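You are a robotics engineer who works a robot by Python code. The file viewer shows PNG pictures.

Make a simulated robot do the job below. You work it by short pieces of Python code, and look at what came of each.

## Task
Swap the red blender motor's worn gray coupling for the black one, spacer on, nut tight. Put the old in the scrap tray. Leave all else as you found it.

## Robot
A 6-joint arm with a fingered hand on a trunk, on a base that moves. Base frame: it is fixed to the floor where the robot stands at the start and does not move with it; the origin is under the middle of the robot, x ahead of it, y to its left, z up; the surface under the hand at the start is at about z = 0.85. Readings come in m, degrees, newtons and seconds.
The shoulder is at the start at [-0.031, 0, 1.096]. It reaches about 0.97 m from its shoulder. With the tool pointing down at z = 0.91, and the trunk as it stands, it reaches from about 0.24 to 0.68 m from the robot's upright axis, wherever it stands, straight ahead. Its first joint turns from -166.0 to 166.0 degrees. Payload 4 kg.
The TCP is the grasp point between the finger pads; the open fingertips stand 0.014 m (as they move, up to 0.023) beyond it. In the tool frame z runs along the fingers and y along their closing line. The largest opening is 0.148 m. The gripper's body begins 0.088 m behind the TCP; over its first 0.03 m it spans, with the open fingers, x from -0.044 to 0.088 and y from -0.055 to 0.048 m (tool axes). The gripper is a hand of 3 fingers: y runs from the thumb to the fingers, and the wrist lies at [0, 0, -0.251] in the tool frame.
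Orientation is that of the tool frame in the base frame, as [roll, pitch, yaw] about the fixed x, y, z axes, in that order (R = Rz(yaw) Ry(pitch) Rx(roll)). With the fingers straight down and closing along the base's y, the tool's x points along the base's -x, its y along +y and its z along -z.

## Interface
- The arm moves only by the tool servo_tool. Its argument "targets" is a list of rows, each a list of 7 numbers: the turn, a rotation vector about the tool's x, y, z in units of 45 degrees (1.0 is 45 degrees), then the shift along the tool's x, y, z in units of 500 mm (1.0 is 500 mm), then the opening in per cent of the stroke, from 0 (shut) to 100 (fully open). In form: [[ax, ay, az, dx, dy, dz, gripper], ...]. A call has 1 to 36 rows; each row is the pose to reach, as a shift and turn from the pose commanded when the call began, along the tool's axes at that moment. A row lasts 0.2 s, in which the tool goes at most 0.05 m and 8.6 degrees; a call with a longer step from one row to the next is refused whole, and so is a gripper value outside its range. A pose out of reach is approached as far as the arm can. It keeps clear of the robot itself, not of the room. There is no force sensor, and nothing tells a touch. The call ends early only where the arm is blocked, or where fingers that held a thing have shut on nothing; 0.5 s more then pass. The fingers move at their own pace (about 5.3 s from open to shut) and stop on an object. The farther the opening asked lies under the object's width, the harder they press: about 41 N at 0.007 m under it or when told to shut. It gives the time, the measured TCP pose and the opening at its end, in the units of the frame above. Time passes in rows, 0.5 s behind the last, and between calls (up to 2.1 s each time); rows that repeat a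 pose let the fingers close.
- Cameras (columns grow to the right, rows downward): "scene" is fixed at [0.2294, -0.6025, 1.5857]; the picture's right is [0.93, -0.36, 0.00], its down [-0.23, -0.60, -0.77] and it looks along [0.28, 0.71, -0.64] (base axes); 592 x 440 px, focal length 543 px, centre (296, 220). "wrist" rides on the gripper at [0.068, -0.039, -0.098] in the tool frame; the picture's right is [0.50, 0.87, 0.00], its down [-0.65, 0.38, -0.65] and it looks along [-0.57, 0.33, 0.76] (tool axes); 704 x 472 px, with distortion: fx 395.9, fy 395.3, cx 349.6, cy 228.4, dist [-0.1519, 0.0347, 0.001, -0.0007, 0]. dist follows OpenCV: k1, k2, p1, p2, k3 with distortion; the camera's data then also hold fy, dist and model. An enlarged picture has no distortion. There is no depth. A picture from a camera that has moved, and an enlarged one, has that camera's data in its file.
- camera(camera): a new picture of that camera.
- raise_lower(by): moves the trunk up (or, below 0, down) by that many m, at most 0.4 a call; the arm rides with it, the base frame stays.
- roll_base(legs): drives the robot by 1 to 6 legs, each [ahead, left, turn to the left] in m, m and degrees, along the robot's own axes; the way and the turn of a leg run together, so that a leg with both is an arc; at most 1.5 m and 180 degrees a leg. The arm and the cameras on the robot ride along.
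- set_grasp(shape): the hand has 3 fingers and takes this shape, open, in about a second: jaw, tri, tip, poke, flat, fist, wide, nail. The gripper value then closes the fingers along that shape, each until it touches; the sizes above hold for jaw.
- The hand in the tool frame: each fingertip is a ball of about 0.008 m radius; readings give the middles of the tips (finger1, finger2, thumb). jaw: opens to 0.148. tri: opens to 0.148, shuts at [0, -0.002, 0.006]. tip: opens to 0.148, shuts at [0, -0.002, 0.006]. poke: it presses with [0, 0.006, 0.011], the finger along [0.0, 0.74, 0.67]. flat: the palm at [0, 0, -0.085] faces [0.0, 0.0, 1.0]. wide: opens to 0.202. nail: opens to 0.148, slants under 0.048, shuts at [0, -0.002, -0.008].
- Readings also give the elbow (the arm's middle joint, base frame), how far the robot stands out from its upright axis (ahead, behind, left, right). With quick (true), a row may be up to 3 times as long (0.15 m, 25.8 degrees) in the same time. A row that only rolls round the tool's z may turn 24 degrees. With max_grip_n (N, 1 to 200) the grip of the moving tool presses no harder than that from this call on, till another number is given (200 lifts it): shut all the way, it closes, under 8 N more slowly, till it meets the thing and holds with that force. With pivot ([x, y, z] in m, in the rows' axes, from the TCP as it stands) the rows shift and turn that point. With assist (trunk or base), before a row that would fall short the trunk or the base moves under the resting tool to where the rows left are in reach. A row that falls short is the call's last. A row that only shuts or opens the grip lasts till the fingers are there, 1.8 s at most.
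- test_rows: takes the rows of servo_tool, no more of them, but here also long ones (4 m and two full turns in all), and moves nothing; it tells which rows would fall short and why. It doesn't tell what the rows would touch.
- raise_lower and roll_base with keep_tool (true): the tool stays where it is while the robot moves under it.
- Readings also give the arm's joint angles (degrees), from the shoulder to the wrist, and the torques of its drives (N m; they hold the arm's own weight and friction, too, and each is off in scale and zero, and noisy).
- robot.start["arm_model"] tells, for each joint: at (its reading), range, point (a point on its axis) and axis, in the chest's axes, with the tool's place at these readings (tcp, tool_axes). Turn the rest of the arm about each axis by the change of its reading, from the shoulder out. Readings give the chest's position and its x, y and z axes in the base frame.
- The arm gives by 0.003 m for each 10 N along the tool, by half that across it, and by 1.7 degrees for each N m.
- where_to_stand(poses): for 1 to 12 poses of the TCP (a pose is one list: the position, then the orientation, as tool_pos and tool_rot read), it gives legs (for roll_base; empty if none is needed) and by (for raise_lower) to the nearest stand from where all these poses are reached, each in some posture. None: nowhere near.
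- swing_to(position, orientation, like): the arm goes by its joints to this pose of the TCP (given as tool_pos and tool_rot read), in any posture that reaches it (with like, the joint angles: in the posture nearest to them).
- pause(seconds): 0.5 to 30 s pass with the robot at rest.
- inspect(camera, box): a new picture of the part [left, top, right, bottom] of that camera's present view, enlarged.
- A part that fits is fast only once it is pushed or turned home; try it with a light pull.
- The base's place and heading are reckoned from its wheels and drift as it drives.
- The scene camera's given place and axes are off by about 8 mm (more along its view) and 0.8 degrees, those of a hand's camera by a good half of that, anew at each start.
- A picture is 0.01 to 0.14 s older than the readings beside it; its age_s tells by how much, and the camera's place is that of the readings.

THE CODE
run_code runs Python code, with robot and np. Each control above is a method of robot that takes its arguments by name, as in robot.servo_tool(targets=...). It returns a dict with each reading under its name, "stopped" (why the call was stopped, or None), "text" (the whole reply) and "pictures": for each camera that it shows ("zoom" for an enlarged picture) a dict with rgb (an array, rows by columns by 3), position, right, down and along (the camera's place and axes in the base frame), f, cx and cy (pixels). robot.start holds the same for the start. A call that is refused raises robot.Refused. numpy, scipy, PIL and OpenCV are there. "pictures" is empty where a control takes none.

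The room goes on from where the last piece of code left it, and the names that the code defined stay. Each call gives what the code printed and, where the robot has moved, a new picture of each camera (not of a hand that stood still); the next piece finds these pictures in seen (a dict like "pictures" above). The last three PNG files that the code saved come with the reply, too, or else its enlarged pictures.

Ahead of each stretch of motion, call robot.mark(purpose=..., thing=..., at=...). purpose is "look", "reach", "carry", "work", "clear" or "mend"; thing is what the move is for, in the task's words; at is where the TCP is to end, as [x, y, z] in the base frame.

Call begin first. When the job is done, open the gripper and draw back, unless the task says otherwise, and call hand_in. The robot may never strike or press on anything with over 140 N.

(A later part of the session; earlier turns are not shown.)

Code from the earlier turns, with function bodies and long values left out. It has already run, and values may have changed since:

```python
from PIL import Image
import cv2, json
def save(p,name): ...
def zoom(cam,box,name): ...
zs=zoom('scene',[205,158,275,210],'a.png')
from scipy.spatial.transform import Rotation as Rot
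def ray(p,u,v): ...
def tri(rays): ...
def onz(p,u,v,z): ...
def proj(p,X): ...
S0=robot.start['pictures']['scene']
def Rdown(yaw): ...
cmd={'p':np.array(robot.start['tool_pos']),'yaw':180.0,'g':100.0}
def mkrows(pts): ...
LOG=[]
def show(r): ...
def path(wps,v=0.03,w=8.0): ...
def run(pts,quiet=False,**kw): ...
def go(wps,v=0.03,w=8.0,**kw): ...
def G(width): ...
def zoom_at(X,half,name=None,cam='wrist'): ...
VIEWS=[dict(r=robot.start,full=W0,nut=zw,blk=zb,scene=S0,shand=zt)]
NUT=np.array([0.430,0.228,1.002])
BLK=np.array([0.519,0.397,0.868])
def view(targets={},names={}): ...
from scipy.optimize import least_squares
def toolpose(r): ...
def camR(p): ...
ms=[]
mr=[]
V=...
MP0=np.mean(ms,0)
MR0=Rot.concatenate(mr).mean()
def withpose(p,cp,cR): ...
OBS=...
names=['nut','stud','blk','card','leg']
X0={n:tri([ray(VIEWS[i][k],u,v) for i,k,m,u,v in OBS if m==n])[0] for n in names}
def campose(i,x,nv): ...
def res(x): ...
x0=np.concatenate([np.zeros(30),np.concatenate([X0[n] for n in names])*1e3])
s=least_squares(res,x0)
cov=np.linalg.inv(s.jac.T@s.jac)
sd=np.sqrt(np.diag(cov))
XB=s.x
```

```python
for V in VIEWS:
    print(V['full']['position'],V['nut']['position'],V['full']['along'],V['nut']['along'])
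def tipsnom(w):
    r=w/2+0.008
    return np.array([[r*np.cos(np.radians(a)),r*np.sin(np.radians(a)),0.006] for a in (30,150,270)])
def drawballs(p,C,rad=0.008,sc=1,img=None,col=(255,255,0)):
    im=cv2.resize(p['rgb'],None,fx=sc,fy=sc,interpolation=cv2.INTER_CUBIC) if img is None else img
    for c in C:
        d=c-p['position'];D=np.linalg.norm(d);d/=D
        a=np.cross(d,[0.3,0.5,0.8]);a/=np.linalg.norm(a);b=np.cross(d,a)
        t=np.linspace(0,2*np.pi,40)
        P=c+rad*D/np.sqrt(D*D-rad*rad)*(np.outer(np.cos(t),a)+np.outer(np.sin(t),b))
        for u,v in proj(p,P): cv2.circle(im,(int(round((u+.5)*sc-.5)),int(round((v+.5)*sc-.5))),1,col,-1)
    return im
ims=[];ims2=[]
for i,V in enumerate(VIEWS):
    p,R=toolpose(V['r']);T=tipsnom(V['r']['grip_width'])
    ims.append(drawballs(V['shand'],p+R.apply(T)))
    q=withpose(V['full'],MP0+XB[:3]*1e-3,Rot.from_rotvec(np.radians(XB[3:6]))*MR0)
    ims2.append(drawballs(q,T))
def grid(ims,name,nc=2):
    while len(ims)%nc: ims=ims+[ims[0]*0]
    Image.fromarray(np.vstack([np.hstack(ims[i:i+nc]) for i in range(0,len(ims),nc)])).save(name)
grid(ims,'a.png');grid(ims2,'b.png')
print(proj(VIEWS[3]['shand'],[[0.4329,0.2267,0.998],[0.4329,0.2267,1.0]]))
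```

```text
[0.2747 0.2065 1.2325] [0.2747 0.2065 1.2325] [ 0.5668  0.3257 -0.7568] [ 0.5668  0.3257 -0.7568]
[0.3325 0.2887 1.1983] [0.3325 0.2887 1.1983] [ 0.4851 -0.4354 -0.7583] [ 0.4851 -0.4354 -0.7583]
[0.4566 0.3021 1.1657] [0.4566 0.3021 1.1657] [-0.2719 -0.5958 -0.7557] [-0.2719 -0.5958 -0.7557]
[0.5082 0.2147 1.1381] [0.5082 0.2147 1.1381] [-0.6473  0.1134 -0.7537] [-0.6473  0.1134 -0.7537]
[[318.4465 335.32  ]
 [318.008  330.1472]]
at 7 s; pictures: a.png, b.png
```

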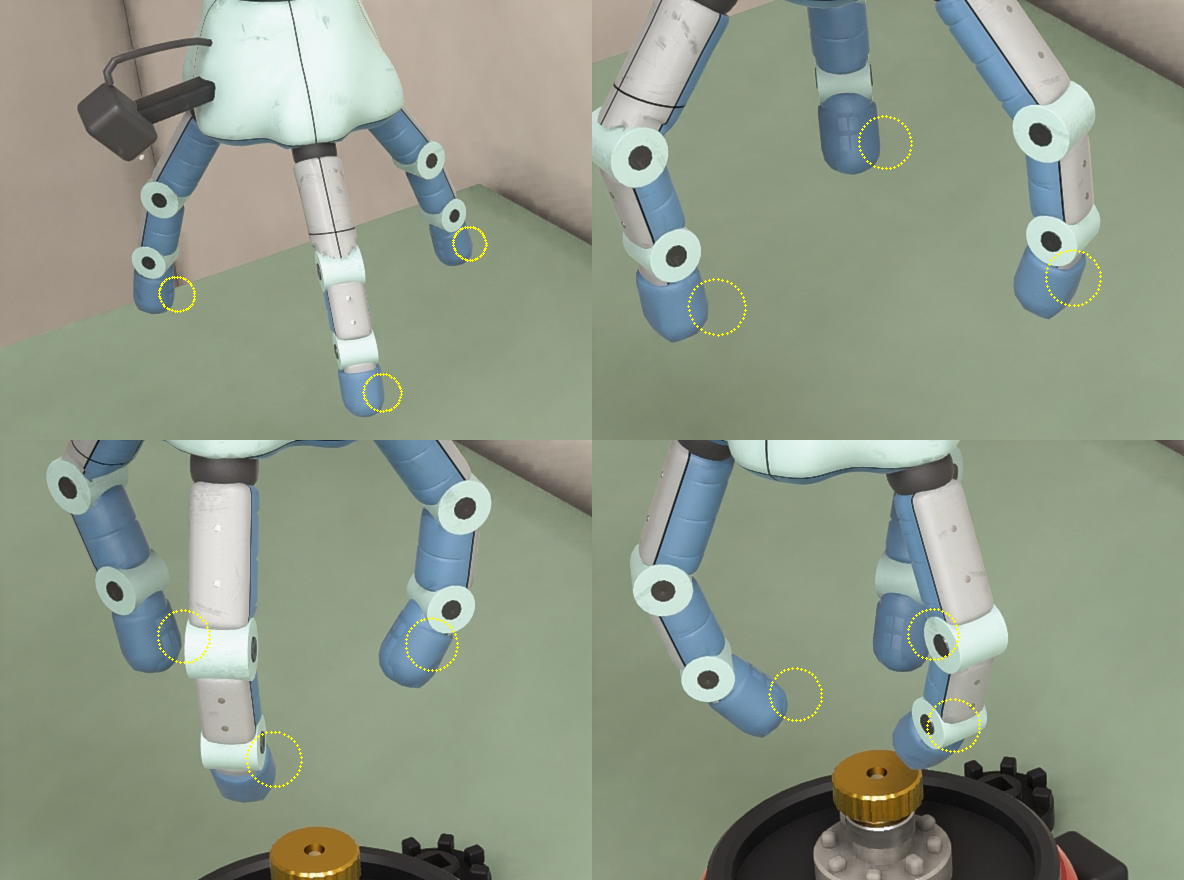

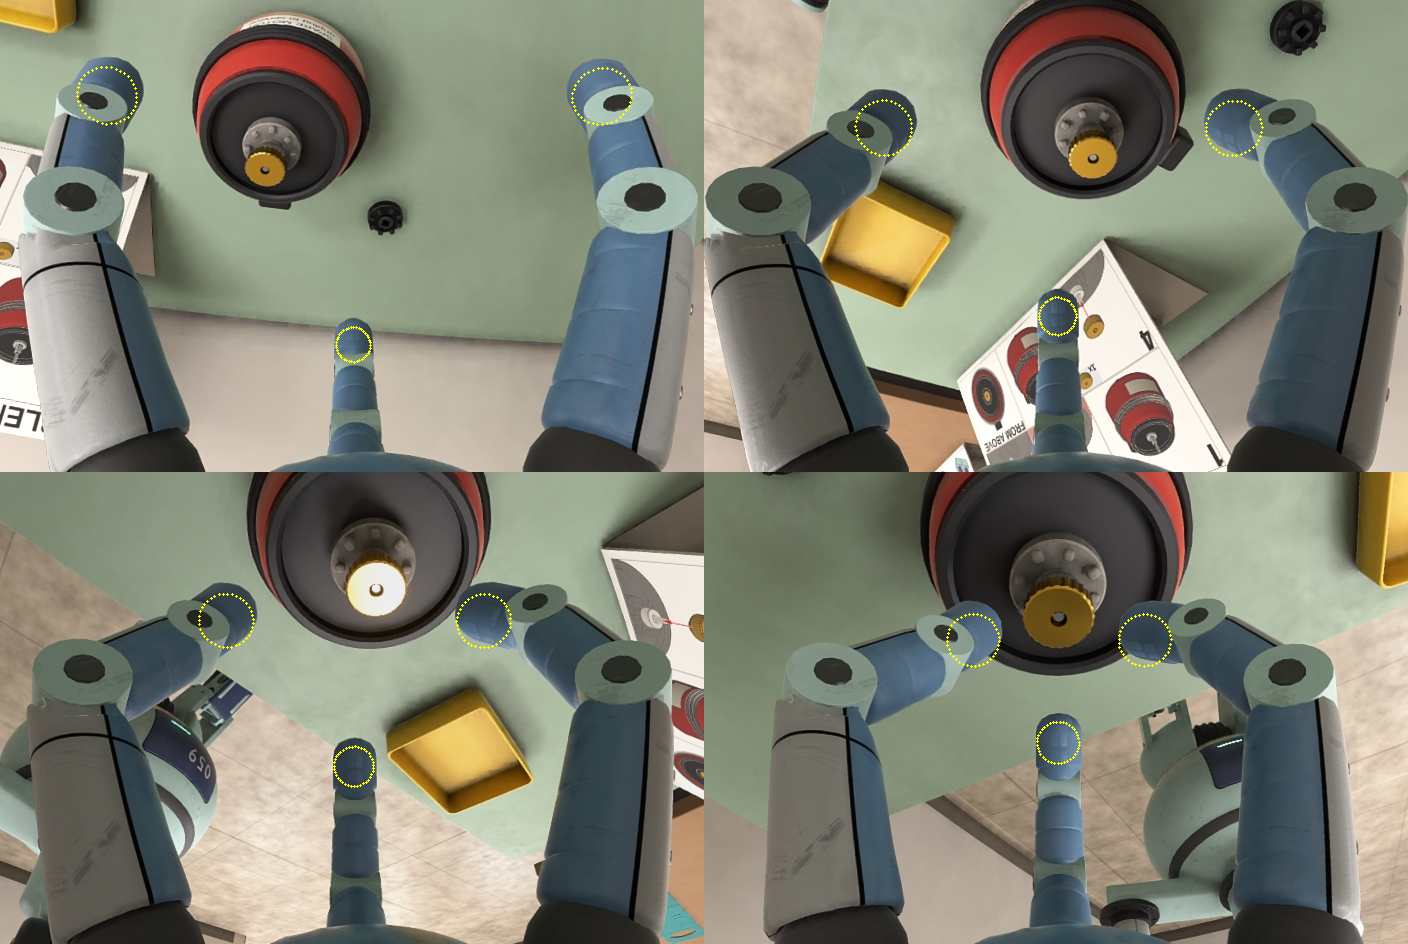

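```python
from scipy.ndimage import map_coordinates, gaussian_filter
def circ(c,r,t,R=None):
    P=np.stack([r*np.cos(t),r*np.sin(t),0*t],1)
    if R is not None: P=R.apply(P)
    return np.array(c)+P
def drawc(p,circles,img=None,n=72,col=(0,255,255),R=None):
    im=p['rgb'].copy() if img is None else img
    for c,r in circles:
        for u,v in proj(p,circ(c,r,np.linspace(0,2*np.pi,n,endpoint=False),R)):
            if abs(u)<5000 and abs(v)<5000: cv2.circle(im,(int(round(u)),int(round(v))),1,col,-1)
    return im
def edges(p,c,r,t,k=6,thr=4,R=None,sig=1.0):
    g=np.stack([gaussian_filter(p['rgb'][...,j].astype(float),sig) for j in range(3)],-1)
    P=proj(p,circ(c,r,t,R));T=proj(p,circ(c,r,t+1e-3,R))-P;T/=np.linalg.norm(T,axis=1)[:,None];N=np.stack([T[:,1],-T[:,0]],1)
    s=np.arange(-k,k+.01,0.25);out=[];H,W=g.shape[:2]
    for a,n in zip(P,N):
        Q=a+np.outer(s,n)
        if Q[:,0].min()<1 or Q[:,1].min()<1 or Q[:,0].max()>W-2 or Q[:,1].max()>H-2: continue
        I=np.stack([map_coordinates(g[...,j],[Q[:,1],Q[:,0]],order=1) for j in range(3)],1)
        d=gaussian_filter(np.linalg.norm(np.gradient(I,0.25,axis=0),axis=1),2);j=d.argmax()
        if d[j]>thr and 0<j<len(s)-1: out.append(Q[j])
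    return np.array(out).reshape(-1,2)
c0=XB[30:33]*1e-3
ims=[]
for i in range(4):
    q=withpose(VIEWS[i]['nut'],*campose(i,XB,4))
    ims.append(drawc(q,[(c0,0.0034),(c0,0.0135),(c0-[0,0,0.030],0.0213),(c0-[0,0,0.040],0.0222),(c0-[0,0,0.038],0.0555)]))
grid(ims,'a.png')
zc1=zoom('scene',[320,225,370,262],'b.png')
```

```text
at 7 s; pictures: a.png, b.png
```

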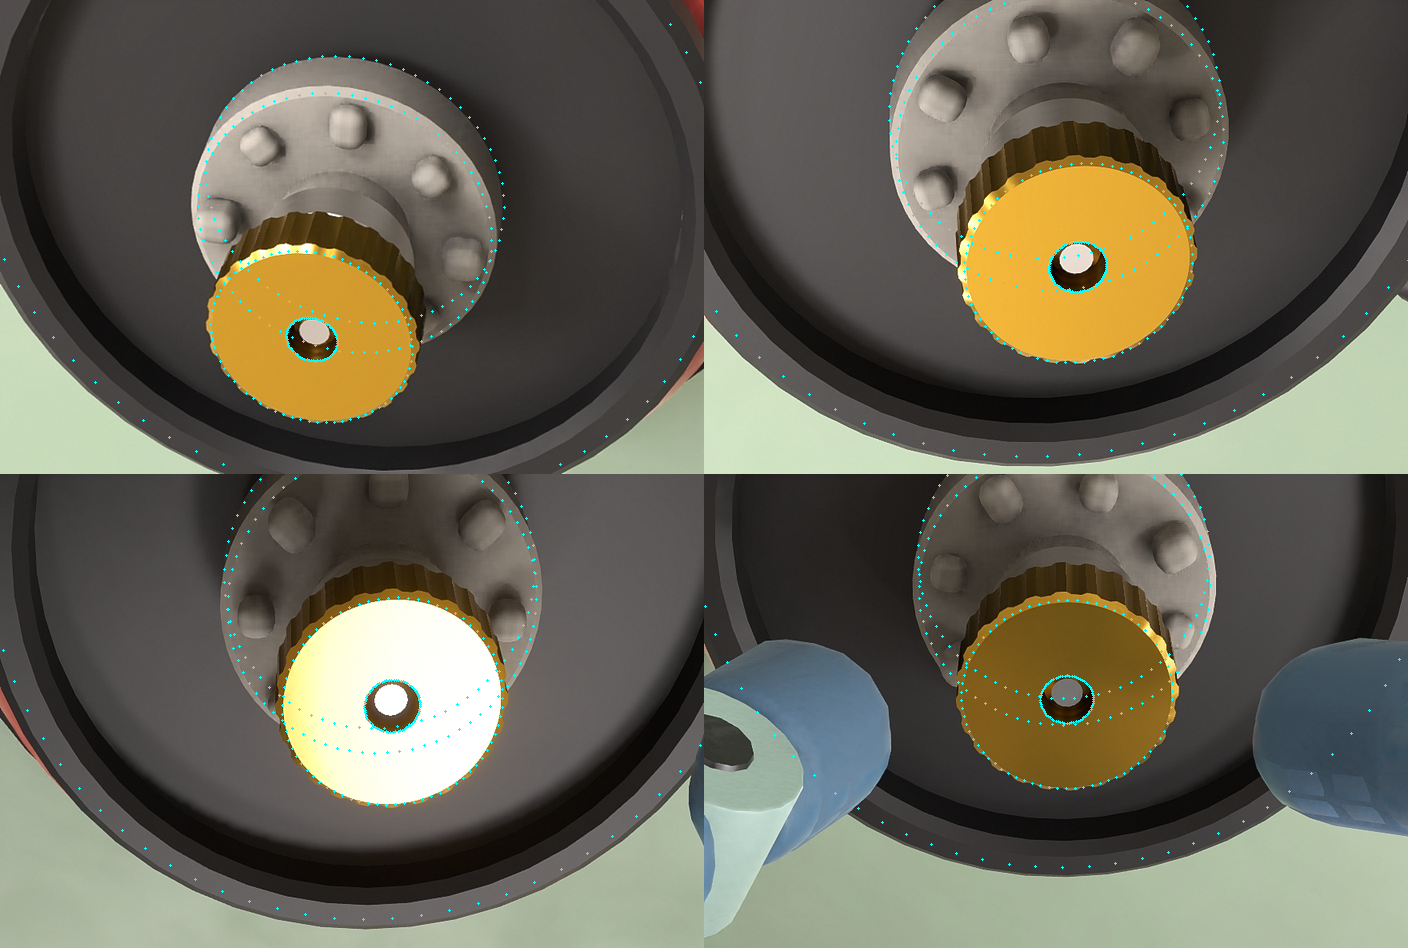

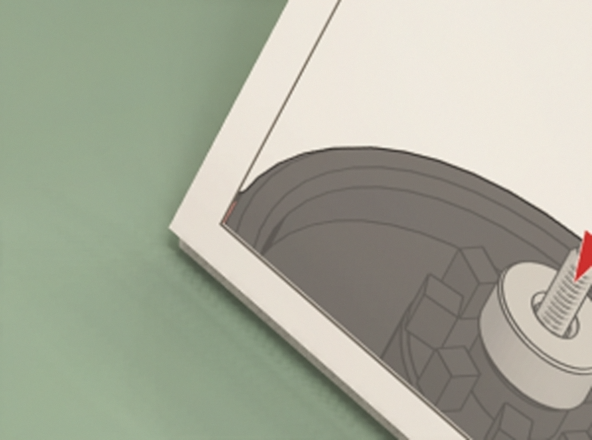

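```python
MP0=np.array([0.0682,-0.0393,-0.098])
a=np.radians(-30);rad=np.array([np.cos(a),np.sin(a),0]);tl=np.arctan2(0.6544,0.7562)
al=-rad*np.sin(tl)+np.array([0,0,np.cos(tl)]);ri=np.array([0.5,np.sqrt(3)/2,0]);MR0=Rot.from_matrix(np.stack([ri,np.cross(al,ri),al],1))
def meanpose(V):
    p1,R1=toolpose(V['r']);R2=camR(V['full'])*MR0.inv();p2=V['full']['position']-R2.apply(MP0)
    return p1,R1,p2,R2
for V in VIEWS:
    p1,R1,p2,R2=meanpose(V);print(p1,p2,R1.as_euler('xyz',degrees=True),R2.as_euler('xyz',degrees=True),V.get('cmd'))
```

```text
[0.3432 0.246  1.1344] [0.3429 0.2456 1.1344] [180.    0.  179.9] [-179.9512   -0.0312  179.9099] None
[0.3908 0.2353 1.0993] [0.3908 0.2363 1.1   ] [179.9  -0.3 107.8] [179.8948  -0.2802 107.8186] {'p': array([0.39 , 0.237, 1.1  ]), 'yaw': 108.0, 'g': 70}
[0.4223 0.2303 1.0689] [0.4238 0.2305 1.0678] [-179.8    0.1   35.6] [-179.8679    0.1234   35.6708] {'p': array([0.422, 0.23 , 1.07 ]), 'yaw': 36.0, 'g': 50}
[0.4303 0.2273 1.0389] [0.4303 0.2284 1.0404] [179.7   0.1 -40.1] [179.8571   0.1675 -39.9841] {'p': array([0.43 , 0.229, 1.04 ]), 'yaw': -40.0, 'g': 31.08108108108108}
at 7 s; pictures: none, as the robot has not moved
```

```python
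def vpose(V):
    p1,R1,p2,R2=meanpose(V);return (p1+p2)/2,Rot.concatenate([R1,R2]).mean()
def azim(p,c):
    d=p['position']-c;return np.arctan2(d[1],d[0])
EO=[]
CI={'hole':[3.3,0],'flat':[13.2,0],'cpl':[22.3,-30.8],'ring':[57.0,-38.5]}
ims=[]
for i in range(4):
    q=withpose(VIEWS[i]['nut'],*campose(i,XB,4)) if False else None
MPold=np.mean(ms,0)
def oldcam(i):
    p,R=toolpose(VIEWS[i]['r']);d=XB[6+6*i:12+6*i];p=p+d[:3]*1e-3;R=Rot.from_rotvec(np.radians(d[3:]))*R
    return p+R.apply(MPold+XB[:3]*1e-3),R*Rot.from_rotvec(np.radians(XB[3:6]))*MR0
for i in range(4):
    q=withpose(VIEWS[i]['nut'],*oldcam(i));az=azim(q,c0);im=q['rgb'].copy()
    for n,(rr,zz) in CI.items():
        t={'hole':np.linspace(0.9,2*np.pi-0.9,24),'flat':np.linspace(-2.0,2.0,40),'cpl':np.r_[np.linspace(1.5,2.0,10),np.linspace(-2.0,-1.5,10)],'ring':np.linspace(np.pi-0.9,np.pi+0.9,40) if i<3 else np.linspace(np.pi-.6,np.pi+.6,30)}[n]+az
        E=edges(q,c0+[0,0,zz*1e-3],rr*1e-3,t,k=3 if n in('hole','flat') else 7,thr=2)
        EO.append((i,n,E))
        for u,v in E: cv2.circle(im,(int(round(u)),int(round(v))),1,(255,0,255),-1)
    ims.append(im)
grid(ims,'a.png')
def circres(q,E,c,r,R=None):
    # signed pixel distance of edge points from the projected circle
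    x=(E[:,0]-q['cx'])/q['f'];y=(E[:,1]-q['cy'])/q['f']
    D=np.outer(x,q['right'])+np.outer(y,q['down'])+q['along'];o=q['position']-c
    if R is not None: D=R.inv().apply(D);o=R.inv().apply(o)
    P=o+D*(-o[2]/D[:,2])[:,None];t=np.arctan2(P[:,1],P[:,0])
    A=proj(q,circ(c,r,t,R));T=proj(q,circ(c,r,t+1e-3,R))-A;T/=np.linalg.norm(T,axis=1)[:,None]
    return (E-A)[:,0]*T[:,1]-(E-A)[:,1]*T[:,0]
VP=[vpose(V) for V in VIEWS]
def tp(i,x):
    p,R=VP[i];d=x[12+6*i:18+6*i];return p+d[:3]*1e-3,Rot.from_rotvec(np.radians(d[3:]))*R
def cp(i,x):
    p,R=tp(i,x);return p+R.apply(MP0+x[:3]*1e-3),R*Rot.from_rotvec(np.radians(x[3:6]))*MR0
def sp(x): return S0['position']+x[6:9]*1e-3,Rot.from_rotvec(np.radians(x[9:12]))*camR(S0)
SOBS=[(zs,'nut',221,109),(zs,'blk',394,125),(zc1,'card',168,228),(S0,'leg2',579,338)][:3]
STIP=[(0,0,154,294),(0,1,452,247),(0,2,362,396),(1,0,82,309),(1,1,456,285),(1,2,258,144),(2,0,415,216),(2,1,148,203),(2,2,245,332),(3,0,166,267),(3,1,308,204),(3,2,328,301)]
def res2(x,tips=True):
    out=[x[:3]/2.5,x[3:6]/0.35,x[6:9]/8,x[9:12]/0.6]
    for i in range(4): out+=[x[12+6*i:15+6*i]/0.5,x[15+6*i:18+6*i]/0.12]
    L=x[36:51].reshape(-1,3)*1e-3;cc=x[51:57]*1e-3
    CC={'hole':(cc[0],0),'flat':(cc[1],0),'cpl':(cc[2],cc[3]),'ring':(cc[4],cc[5])}
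    cams=[cp(i,x) for i in range(4)]
    for i,k,m,u,v in OBS: out.append((proj(withpose(VIEWS[i][k],*cams[i]),L[names.index(m)])[0]-[u,v])/1.0)
    for i,n,E in EO:
        if len(E): 
            e=circres(withpose(VIEWS[i]['nut'],*cams[i]),E,L[0]+[0,0,CC[n][1]],CC[n][0])/0.8
            out.append(np.sign(e)*np.sqrt(np.log1p(e*e)))
    for p,m,u,v in SOBS: out.append((proj(withpose(p,*sp(x)),L[names.index(m)])[0]-[u,v])/2)
    for i,j,u,v in STIP:
        p,R=tp(i,x);P=proj(withpose(VIEWS[i]['shand'],*sp(x)),p+R.apply(tipsnom(VIEWS[i]['r']['grip_width'])))-[u,v]
        out.append(P[np.linalg.norm(P,axis=1).argmin()]/(3 if tips else 100))
    return np.concatenate(out)
x0=np.concatenate([XB[:6],[10,-3,0,0,0,0],np.zeros(24),XB[30:],[3.3,13.2,22.3,-30.8,57,-38.5]])
for tips in (False,True):
    s=least_squares(res2,x0,args=(tips,));sd=np.sqrt(np.diag(np.linalg.inv(s.jac.T@s.jac)))
    print(s.cost,s.x[:12],sd[:6]);print(s.x[12:36].reshape(4,6));print(s.x[36:51].reshape(-1,3),sd[36:39],sd[42:45]);print(s.x[51:],sd[51:]);print(s.fun[-24:])
X2=s.x
```

```text
21.870613387743884 [ 0.6998 -3.1025 -0.4955 -0.2302 -0.1019 -0.084  -1.3656 -1.8333 -4.2407  0.0568 -0.8351 -0.2382] [0.776  0.5824 2.3818 0.0802 0.1085 0.2618]
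[[ 0.5803 -0.3278 -0.0504  0.0647  0.0137 -0.0178]
 [-0.5766  0.7907  0.1753 -0.0017  0.0448  0.01  ]
 [ 0.117  -0.5073  0.4903 -0.0702  0.002   0.0253]
 [-0.1148  0.052  -0.5981  0.0276 -0.0276  0.0001]]
[[433.1844 227.0946 999.7099]
 [433.183  227.0939 997.7129]
 [524.352  400.1469 862.1664]
 [607.3296 119.8727 848.8782]
 [773.7591 170.238  861.2596]] [0.3583 0.3133 2.619 ] [1.3356 1.5012 3.7762]
[  3.3444  13.2292  22.0336 -30.0373  57.0345 -37.159 ] [0.0235 0.0804 0.1321 0.2605 0.3818 0.4755]
[ 0.0286 -0.0325 -0.0056 -0.0347  0.0076 -0.0511  0.0586 -0.0842 -0.1035 -0.0985  0.0044 -0.046  -0.1261 -0.0911  0.0588 -0.0589 -0.0109 -0.1262  0.0288
 -0.1341 -0.0077 -0.0903 -0.0086 -0.151 ]
37.60698061881687 [  0.2811  -3.1672  -3.9281  -0.2547  -0.1337  -0.1214   0.812   15.8816 -10.1815  -0.0751  -1.0996  -0.1693] [0.6809 0.4764 0.9935 0.0775 0.1044 0.2297]
[[ 0.7367 -0.2631 -0.3024  0.0446  0.0191  0.0104]
 [-0.4069  0.8969  0.1207  0.011   0.0515  0.0405]
 [ 0.1238 -0.5979  0.592  -0.0638  0.0037 -0.0169]
 [-0.4562 -0.0975 -0.3699  0.0326 -0.0202  0.0013]]
[[ 432.9669  227.1547 1004.3115]
 [ 432.9665  227.1533 1002.3299]
 [ 523.418   399.2641  867.6946]
 [ 604.5709  122.1496  857.3285]
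 [ 771.6037  171.0271  866.903 ]] [0.3375 0.2979 0.7973] [1.1835 1.348  2.2196]
[  3.3251  13.1509  21.8992 -29.823   56.6703 -36.8425] [0.0211 0.0697 0.1152 0.2441 0.3436 0.4508]
[-0.558  -0.1828  0.225  -0.1291  0.0349  0.3772  1.0293  0.063  -2.0701 -0.0434  0.3794  0.3074 -2.6871  0.1435  1.9909  0.6837  0.097  -0.3792  0.6693
 -0.925   0.3279  0.2945  0.3811 -0.9519]
at 7 s; pictures: a.png
```

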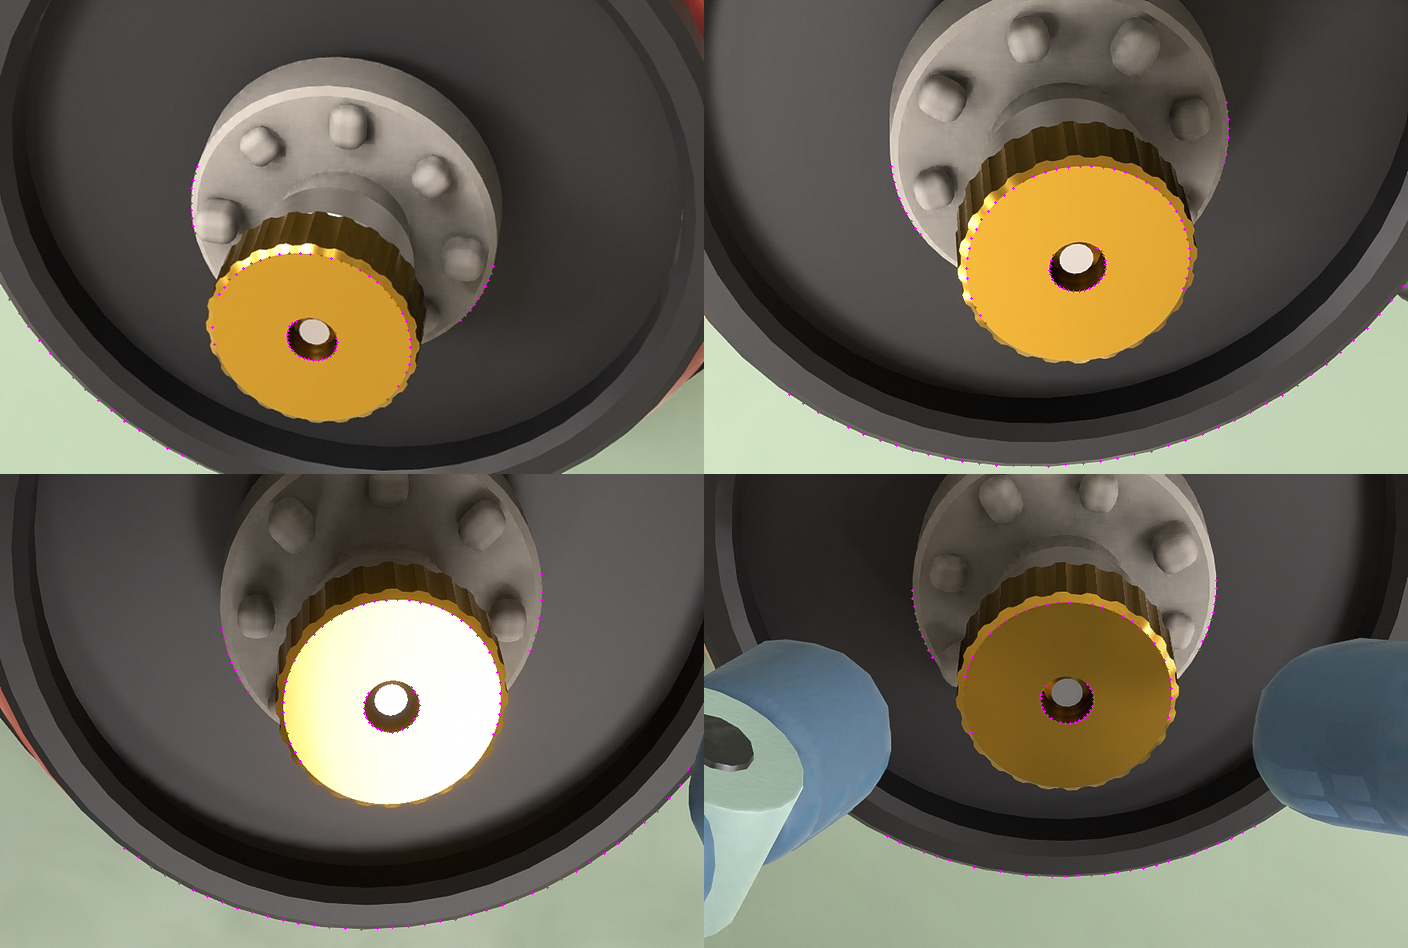

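```python
MP=MP0+X2[:3]*1e-3; MR=Rot.from_rotvec(np.radians(X2[3:6]))*MR0; SP=sp(X2)
def intool(p): return withpose(p,MP,MR)
def inbase(p,V):
    t,R=vpose(V);return withpose(p,t+R.apply(MP),R*MR)
def sc(p): return withpose(p,*SP)
NUT=X2[36:39]*1e-3; BLK=X2[42:45]*1e-3
AX=np.array([0.4326,0.2277])
robot.mark(purpose='reach',thing='nut',at=[*AX,1.005])
r=go([([*AX,1.02],-40,G(0.04),0.012),([*AX,1.005],-40,G(0.04),0.006)])
V=view({'nut':(NUT,130)},{'nut':'b.png','shand':'a.png'})
im=drawballs(intool(V['nut']),tipsnom(0.04))
im=drawc(inbase(V['nut'],V),[(NUT,0.0033),(NUT,0.01315),(NUT-[0,0,0.0298],0.0219),(NUT-[0,0,0.0368],0.0567)],img=im)
Image.fromarray(im).save('b.png'); print(meanpose(V)[::2])
```

```text
stopped: None | t 8.2 pos [0.4351, 0.2262, 1.0045] rot [179.8, 0.2, -39.9] w 0.0394
  tips [[0.0237, 0.014, 0.0053], [-0.0239, 0.0138, 0.0067], [0.0, -0.0279, 0.0055]]
  q [-27.5, 19.5, 0.0, 95.2, -4.8, 57.6, 159.7] tau [-1.07, -16.74, -0.67, -6.73, 0.01, -0.18, -0.05]
  cmd [0.4326 0.2277 1.005 ] -40.0 27.027027027027028 err mm [ 2.5 -1.5 -0.5] chest [-0.0598, -0.0006, 1.0995]
(array([0.4351, 0.2262, 1.0045]), array([0.4339, 0.2263, 1.0051]))
at 8 s; pictures: scene, wrist, a.png, b.png
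```

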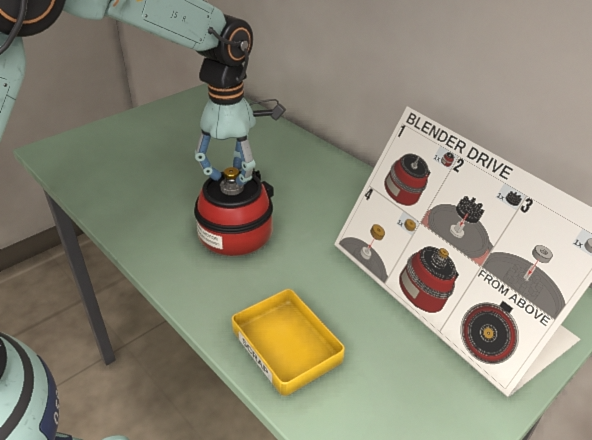

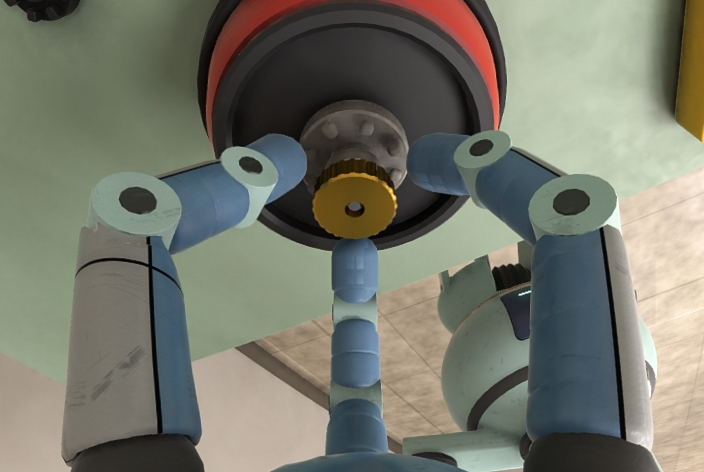

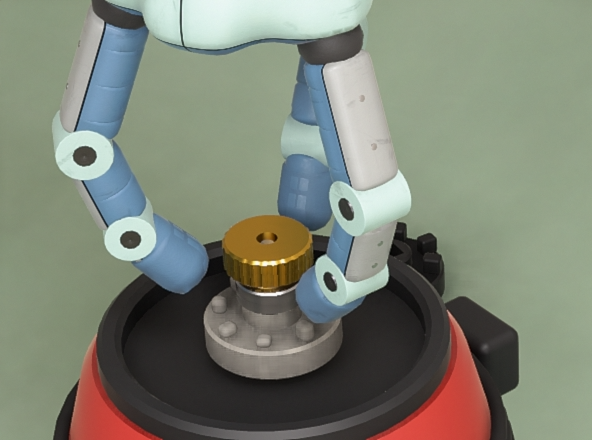

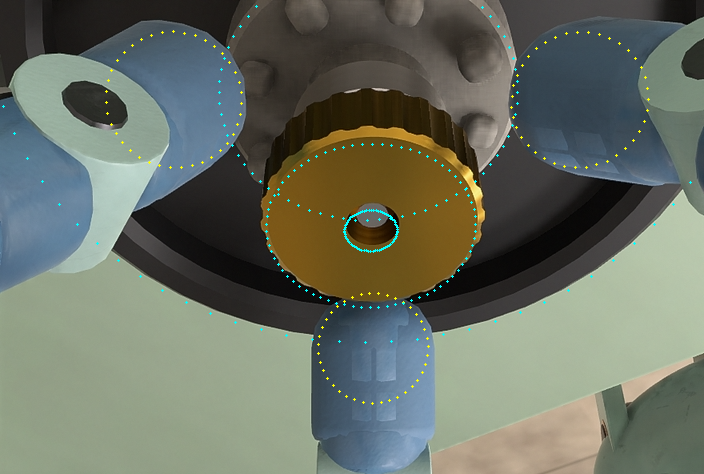

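```python
def fitcirc(q,c,specs,R=None,ks=(10,4,2.5),name=None,prior=None,fit_tilt=False,thr=2):
    # specs: (radius, dz along the part's up, angles relative to the camera's azimuth); R: part axes (z up) in q's frame
    R=R if R is not None else Rot.identity(); c=np.array(c,float);R0=R
    for k in ks:
        d=R.inv().apply(q['position']-c);az=np.arctan2(d[1],d[0])
        Es=[edges(q,c+R.apply([0,0,dz]),r,np.array(t)+az,k=k,thr=thr,R=R) for r,dz,t in specs]
        def f(x):
            RR=R0*Rot.from_rotvec(np.radians([x[3],x[4],0])) if fit_tilt else R0
            e=np.concatenate([circres(q,E,x[:3]*1e-3+RR.apply([0,0,dz]),r,RR) for E,(r,dz,t) in zip(Es,specs) if len(E)])
            if prior is not None: e=np.r_[e,(x[:3]-np.array(prior[0])*1e3)/np.array(prior[1])]
            return e
        s=least_squares(f,np.r_[c*1e3,[0,0] if fit_tilt else []],loss='cauchy',f_scale=0.7);c=s.x[:3]*1e-3
        if fit_tilt: R=R0*Rot.from_rotvec(np.radians([s.x[3],s.x[4],0]))
    if name:
        im=drawc(q,[(c+R.apply([0,0,dz]),r) for r,dz,t in specs],R=R)
        for E in Es:
            for u,v in E: cv2.circle(im,(int(round(u)),int(round(v))),1,(255,0,255),-1)
        Image.fromarray(im).save(name)
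    print('fit',c*1e3,s.x[3:],'n',[len(E) for E in Es],'med',round(float(np.median(abs(s.fun))),2))
    return c
L_=np.linspace
NUTS=[(0.003325,0,L_(0.9,5.4,24)),(0.01315,0,L_(-2,2,50))]
RING=(0.05667,-0.03684,np.r_[L_(2.55,2.9,15),L_(3.38,3.73,15)])
def upintool(V): return vpose(V)[1].inv()
q=intool(V['nut'])
c=fitcirc(q,onz(q,372,224,0.0005),NUTS,R=upintool(V),ks=(3,2.5))
c=fitcirc(q,c,NUTS+[RING],R=upintool(V),ks=(4,2.5),name='a.png')
print('tool pos implied',NUT-vpose(V)[1].apply(c))
```

```text
fit [-0.958   0.0439  0.8183] [] n [24, 44] med 0.02
fit [-0.9511  0.0399  0.8027] [] n [24, 44, 30] med 0.01
tool pos implied [0.4337 0.2266 1.0051]
at 8 s; pictures: a.png
```

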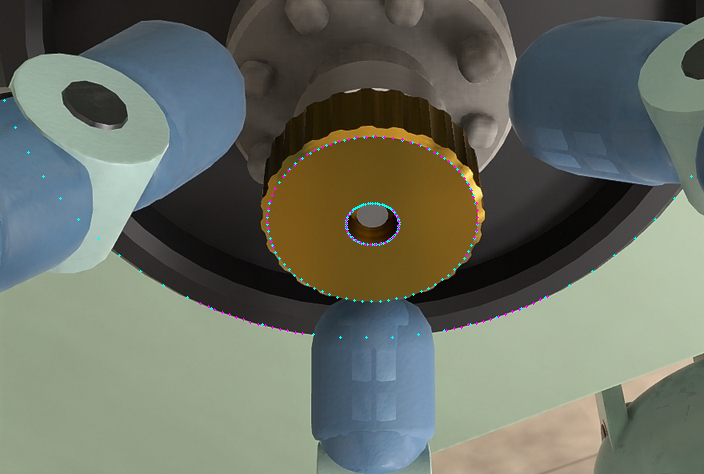

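```python
def vpose(V):
    p1,R1,p2,R2=meanpose(V);return p2,R2
def hold(g,n=1,p=None): return [(cmd['p'] if p is None else np.array(p,float),cmd['yaw'],g)]*n
AX=np.array([0.4320,0.2282])
robot.mark(purpose='work',thing='nut',at=[*AX,1.005])
r=run(hold(G(0.018),2,[*AX,1.005]),max_grip_n=40)
Va=view({'nut':(NUT,130)},{'nut':'a.png'})
q=intool(Va['nut']);c=fitcirc(q,c,NUTS,R=upintool(Va),ks=(8,3,2.5));print(vpose(Va)[0],vpose(Va)[0]+vpose(Va)[1].apply(c))
r=go([([*AX,1.005],-20,cmd['g'])],w=5)
V=view({'nut':(NUT,130)},{'nut':'b.png','shand':'c.png'})
q=intool(V['nut']);c=fitcirc(q,c,NUTS,R=upintool(V),ks=(8,3,2.5));print(vpose(V)[0],vpose(V)[0]+vpose(V)[1].apply(c))
```

```text
stopped: None | t 9.7 pos [0.432, 0.2284, 1.0031] rot [179.8, 0.1, -39.9] w 0.0304
  tips [[0.0169, 0.0087, 0.004], [-0.0152, 0.0077, 0.0025], [-0.0002, -0.0184, 0.003]]
  q [-27.7, 19.6, 0.0, 95.2, -4.8, 57.5, 159.9] tau [-0.1, -17.42, -0.49, -7.01, -0.19, 0.32, -0.02]
  cmd [0.432  0.2282 1.005 ] -40.0 12.162162162162161 err mm [ 0.   0.2 -1.9] chest [-0.0598, -0.0003, 1.0995]
fit [0.4137 0.9574 0.1296] [] n [24, 34] med 0.1
[0.4336 0.2277 1.0036] [0.4333 0.2267 1.0035]
stopped: None | t 10.9 pos [0.4318, 0.2283, 1.0028] rot [180.0, 0.0, -20.2] w 0.0304
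  tips [[0.0166, 0.0104, 0.0034], [-0.0165, 0.0059, 0.0026], [-0.0002, -0.0165, 0.0021]]
  q [-27.7, 19.4, 0.0, 95.6, -5.0, 57.1, 140.4] tau [-0.86, -17.88, -0.41, -6.28, -0.12, 0.65, -0.06]
  cmd [0.432  0.2282 1.005 ] -20.0 12.162162162162161 err mm [-0.2  0.1 -2.2] chest [-0.0595, -0.0003, 1.0995]
fit [ 0.093   1.0174 -0.1337] [] n [24, 32] med 0.07
[0.4335 0.2281 1.0034] [0.4333 0.2271 1.0035]
at 11 s; pictures: scene, wrist, a.png, b.png, c.png
```

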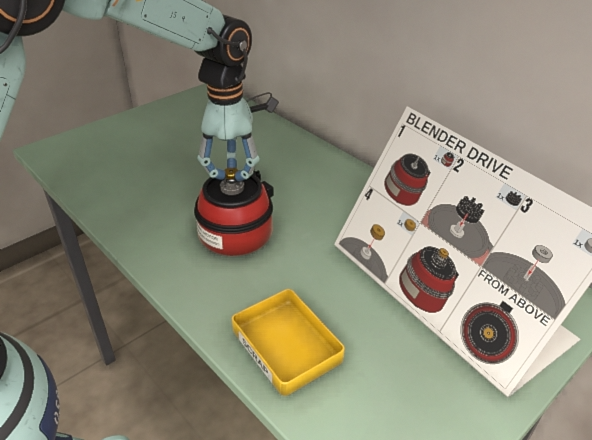

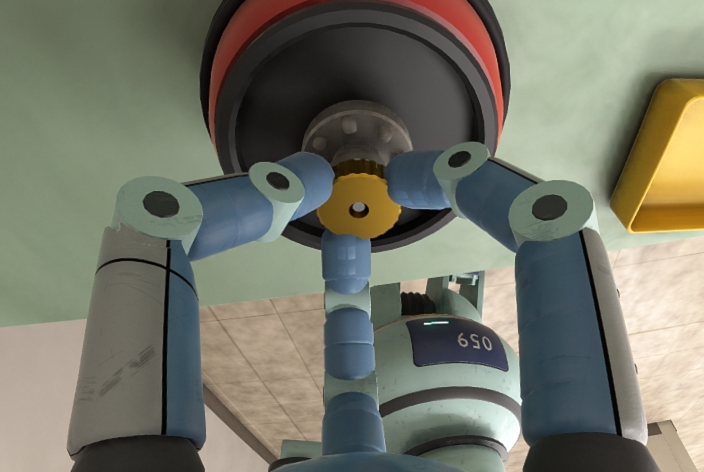

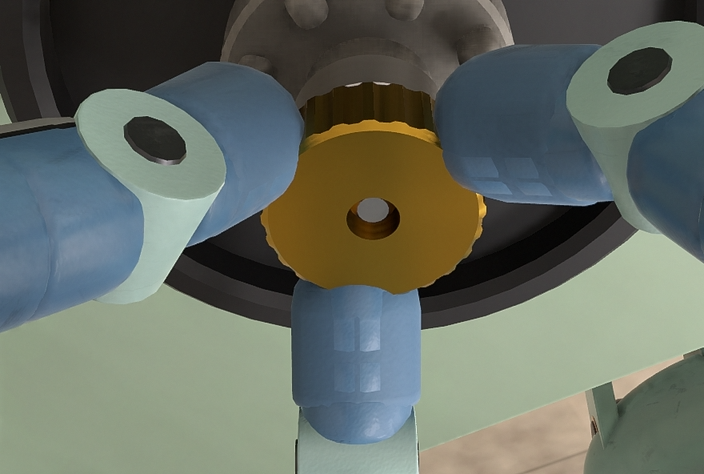

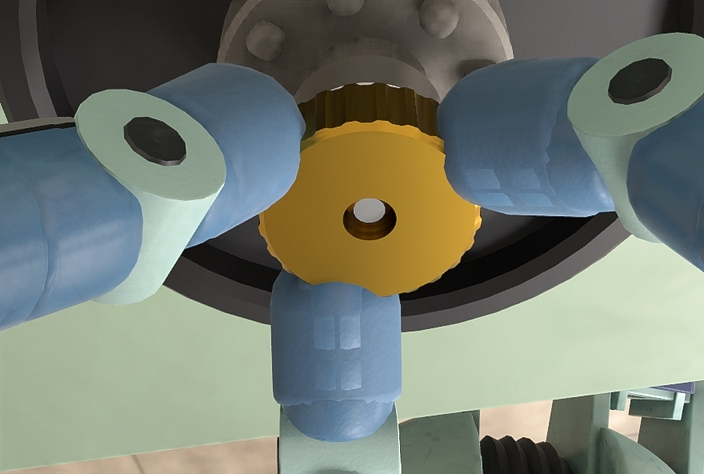

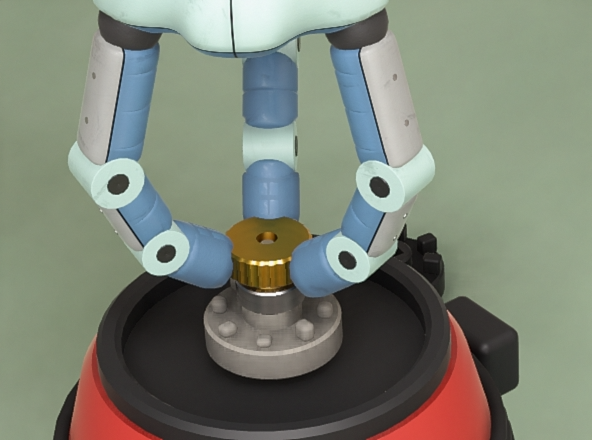

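```python
def unwrap(q,c,R,r0,r1,dz,n=1440,m=60):
    t=np.linspace(0,2*np.pi,n,endpoint=False);rows=[]
    for r in np.linspace(r0,r1,m):
        P=proj(q,circ(c+R.apply([0,0,dz]),r,t,R))
        rows.append(np.stack([map_coordinates(q['rgb'][...,j],[P[:,1],P[:,0]],order=1) for j in range(3)],1))
    return np.array(rows)
U=[]
for VV in VIEWS[3:]:
    q=intool(VV['nut']);t,R=vpose(VV);cc=fitcirc(q,R.inv().apply(NUT-t),NUTS,R=R.inv(),ks=(8,3,2.5))
    U.append(unwrap(q,cc,R.inv(),0.012,0.0165,-0.001,m=90))
grid(U,'a.png',1)
ims=[]
for VV in VIEWS[4:]:
    u,v=proj(sc(VV['shand']),NUT)[0].astype(int);ims.append(cv2.resize(VV['shand']['rgb'][v-40:v+80,u-70:u+70],None,fx=4,fy=4,interpolation=cv2.INTER_CUBIC))
grid(ims,'b.png',3)
```

```text
fit [ 2.853  -1.6582 34.9703] [] n [24, 45] med 0.02
fit [-0.9595  0.0447  0.8217] [] n [24, 44] med 0.02
fit [0.3954 0.9738 0.1683] [] n [24, 33] med 0.05
fit [ 0.1129  1.0111 -0.1629] [] n [24, 33] med 0.04
at 11 s; pictures: a.png, b.png
```

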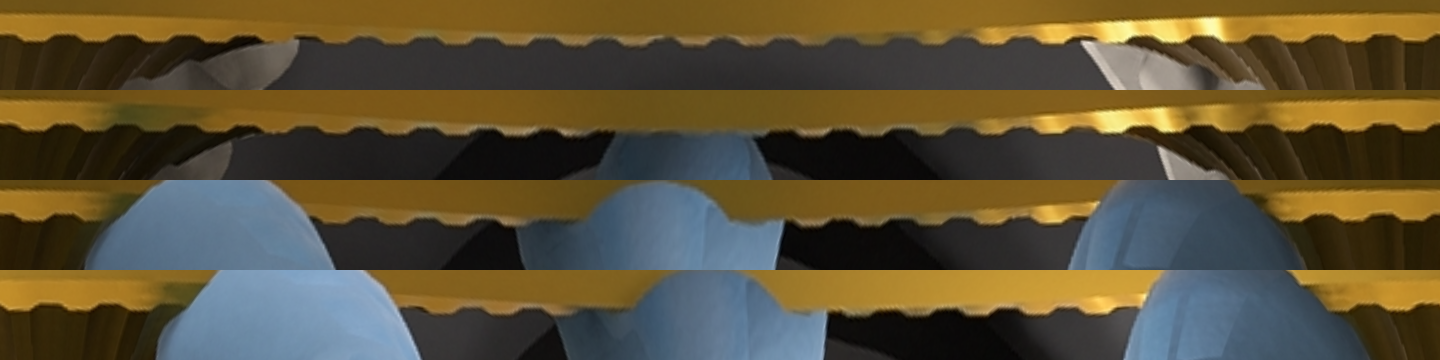

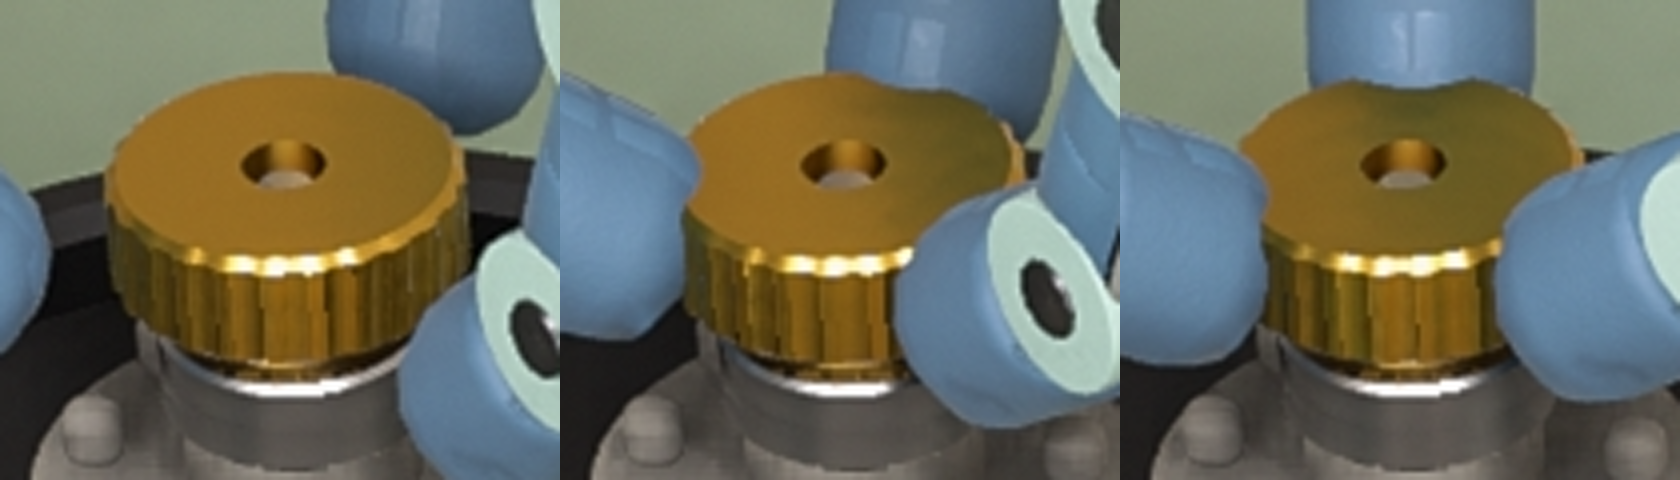

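```python
def nutfit(V,guess=None,key='nut',name=None):
    q=intool(V[key]);t,R=vpose(V)
    cc=fitcirc(q,R.inv().apply(NUT-t) if guess is None else guess,NUTS,R=R.inv(),ks=(10,5,3,2.5),name=name)
    print('  tool',t,'nut base',(t+R.apply(cc))*1e3);return cc
robot.mark(purpose='work',thing='nut',at=[*AX,1.0062])
try:
    r=go([([*AX,1.0062],282,cmd['g'])],w=20,max_grip_n=20)
except robot.Refused as e:
    print('refused',e)
    r=go([([*AX,1.005],282,cmd['g'])],w=20,max_grip_n=20)
V=view({'nut':(NUT,130)},{'nut':'b.png','shand':'c.png'})
c=nutfit(V,c,name='b.png')
```

```text
stopped: None | t 14.6 pos [0.4332, 0.2269, 1.0068] rot [-179.9, 0.2, -77.7] w 0.0299
  tips [[0.0149, 0.0099, 0.0038], [-0.0161, 0.0086, 0.0038], [-0.0009, -0.0193, 0.0037]]
  q [-27.5, 19.2, 0.0, 95.6, -4.7, 57.2, -162.6] tau [-2.15, -15.98, -0.45, -6.63, 0.43, 0.32, -0.05]
  cmd [0.432  0.2282 1.0062] 282.0 12.162162162162161 err mm [ 1.2 -1.3  0.6] chest [-0.0596, -0.0008, 1.0995]
fit [-0.5916  0.03    0.9086] [] n [23, 36] med 0.16
  tool [0.4342 0.2263 1.0061] nut base [ 434.0248  226.8983 1005.1455]
at 15 s; pictures: scene, wrist, c.png, b.png
```

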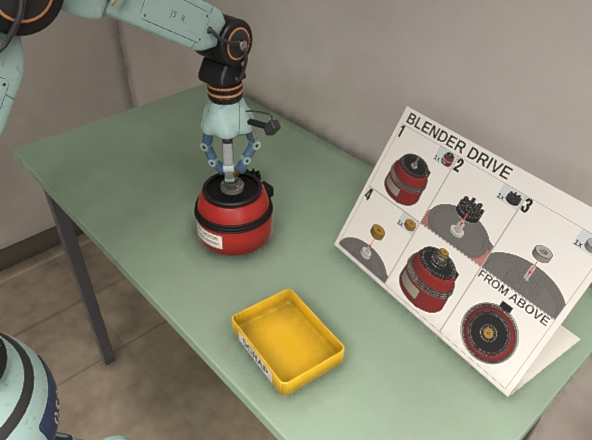

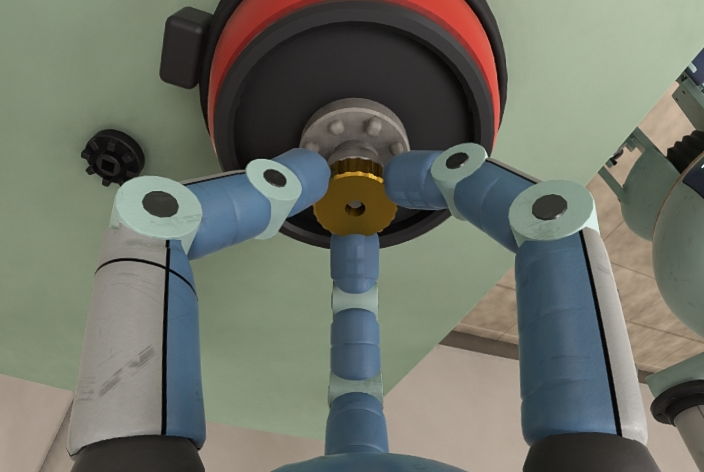

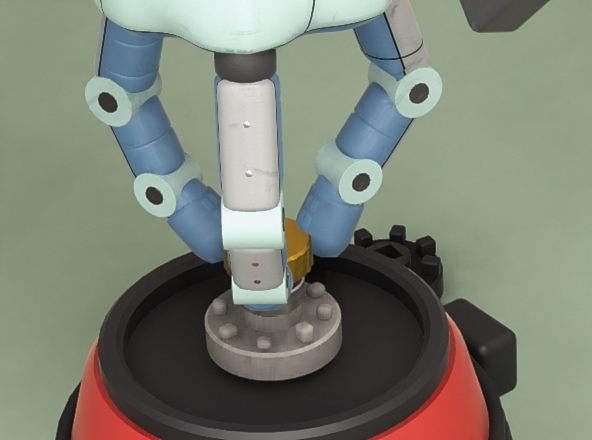

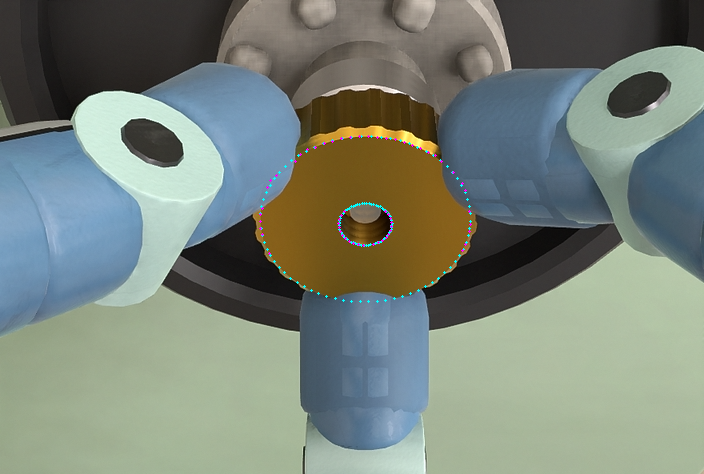

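```python
V['blk']=zoom_at(BLK,60)
robot.mark(purpose='work',thing='nut',at=[*AX,1.0055])
pts=hold(G(0.040),1)
pts+=path([([*AX,1.0055],-46,G(0.040))],w=23.5)
r=run(pts)
V=view({'nut':(NUT,130)},{'nut':'b.png'})
c=nutfit(V,c,name='b.png')
def motorfit(V,guess=None,name=None,key='nut'):
    q=intool(V[key]);t,R=vpose(V)
    cc=fitcirc(q,R.inv().apply(NUT-t) if guess is None else guess,[RING,(0.0219,-0.02982,np.r_[L_(1,1.3,8),L_(-1.3,-1,8)])],R=R.inv(),ks=(10,5,3,2.5),name=name,prior=(R.inv().apply(NUT-t),[5,5,0.1]))
    print('  motor base',(t+R.apply(cc))*1e3);return cc
motorfit(V)
zs2=zoom('scene',[205,158,275,210],'a.png');grid([zs['rgb'],zs2['rgb']],'a.png')
```

```text
stopped: None | t 18.7 pos [0.4315, 0.2283, 1.0052] rot [-179.9, 0.2, -46.2] w 0.0401
  tips [[0.0236, 0.0139, 0.0062], [-0.0245, 0.0144, 0.0048], [-0.0003, -0.0287, 0.0064]]
  q [-27.7, 19.2, 0.0, 95.6, -4.8, 57.2, 166.2] tau [-0.74, -16.03, -0.47, -6.79, -0.04, -0.03, -0.08]
  cmd [0.432  0.2282 1.0055] -46.0 27.027027027027028 err mm [-0.5  0.1 -0.3] chest [-0.06, -0.0006, 1.0995]
fit [ 1.0945 -0.1426  0.9388] [] n [23, 43] med 0.02
  tool [0.4326 0.2274 1.0058] nut base [ 433.4985  226.6987 1004.8819]
fit [ 1.2596 -0.2761  1.6223] [] n [30, 15] med 0.24
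  motor base [ 433.7095  226.6735 1004.1986]
at 19 s; pictures: scene, wrist, b.png, a.png
```

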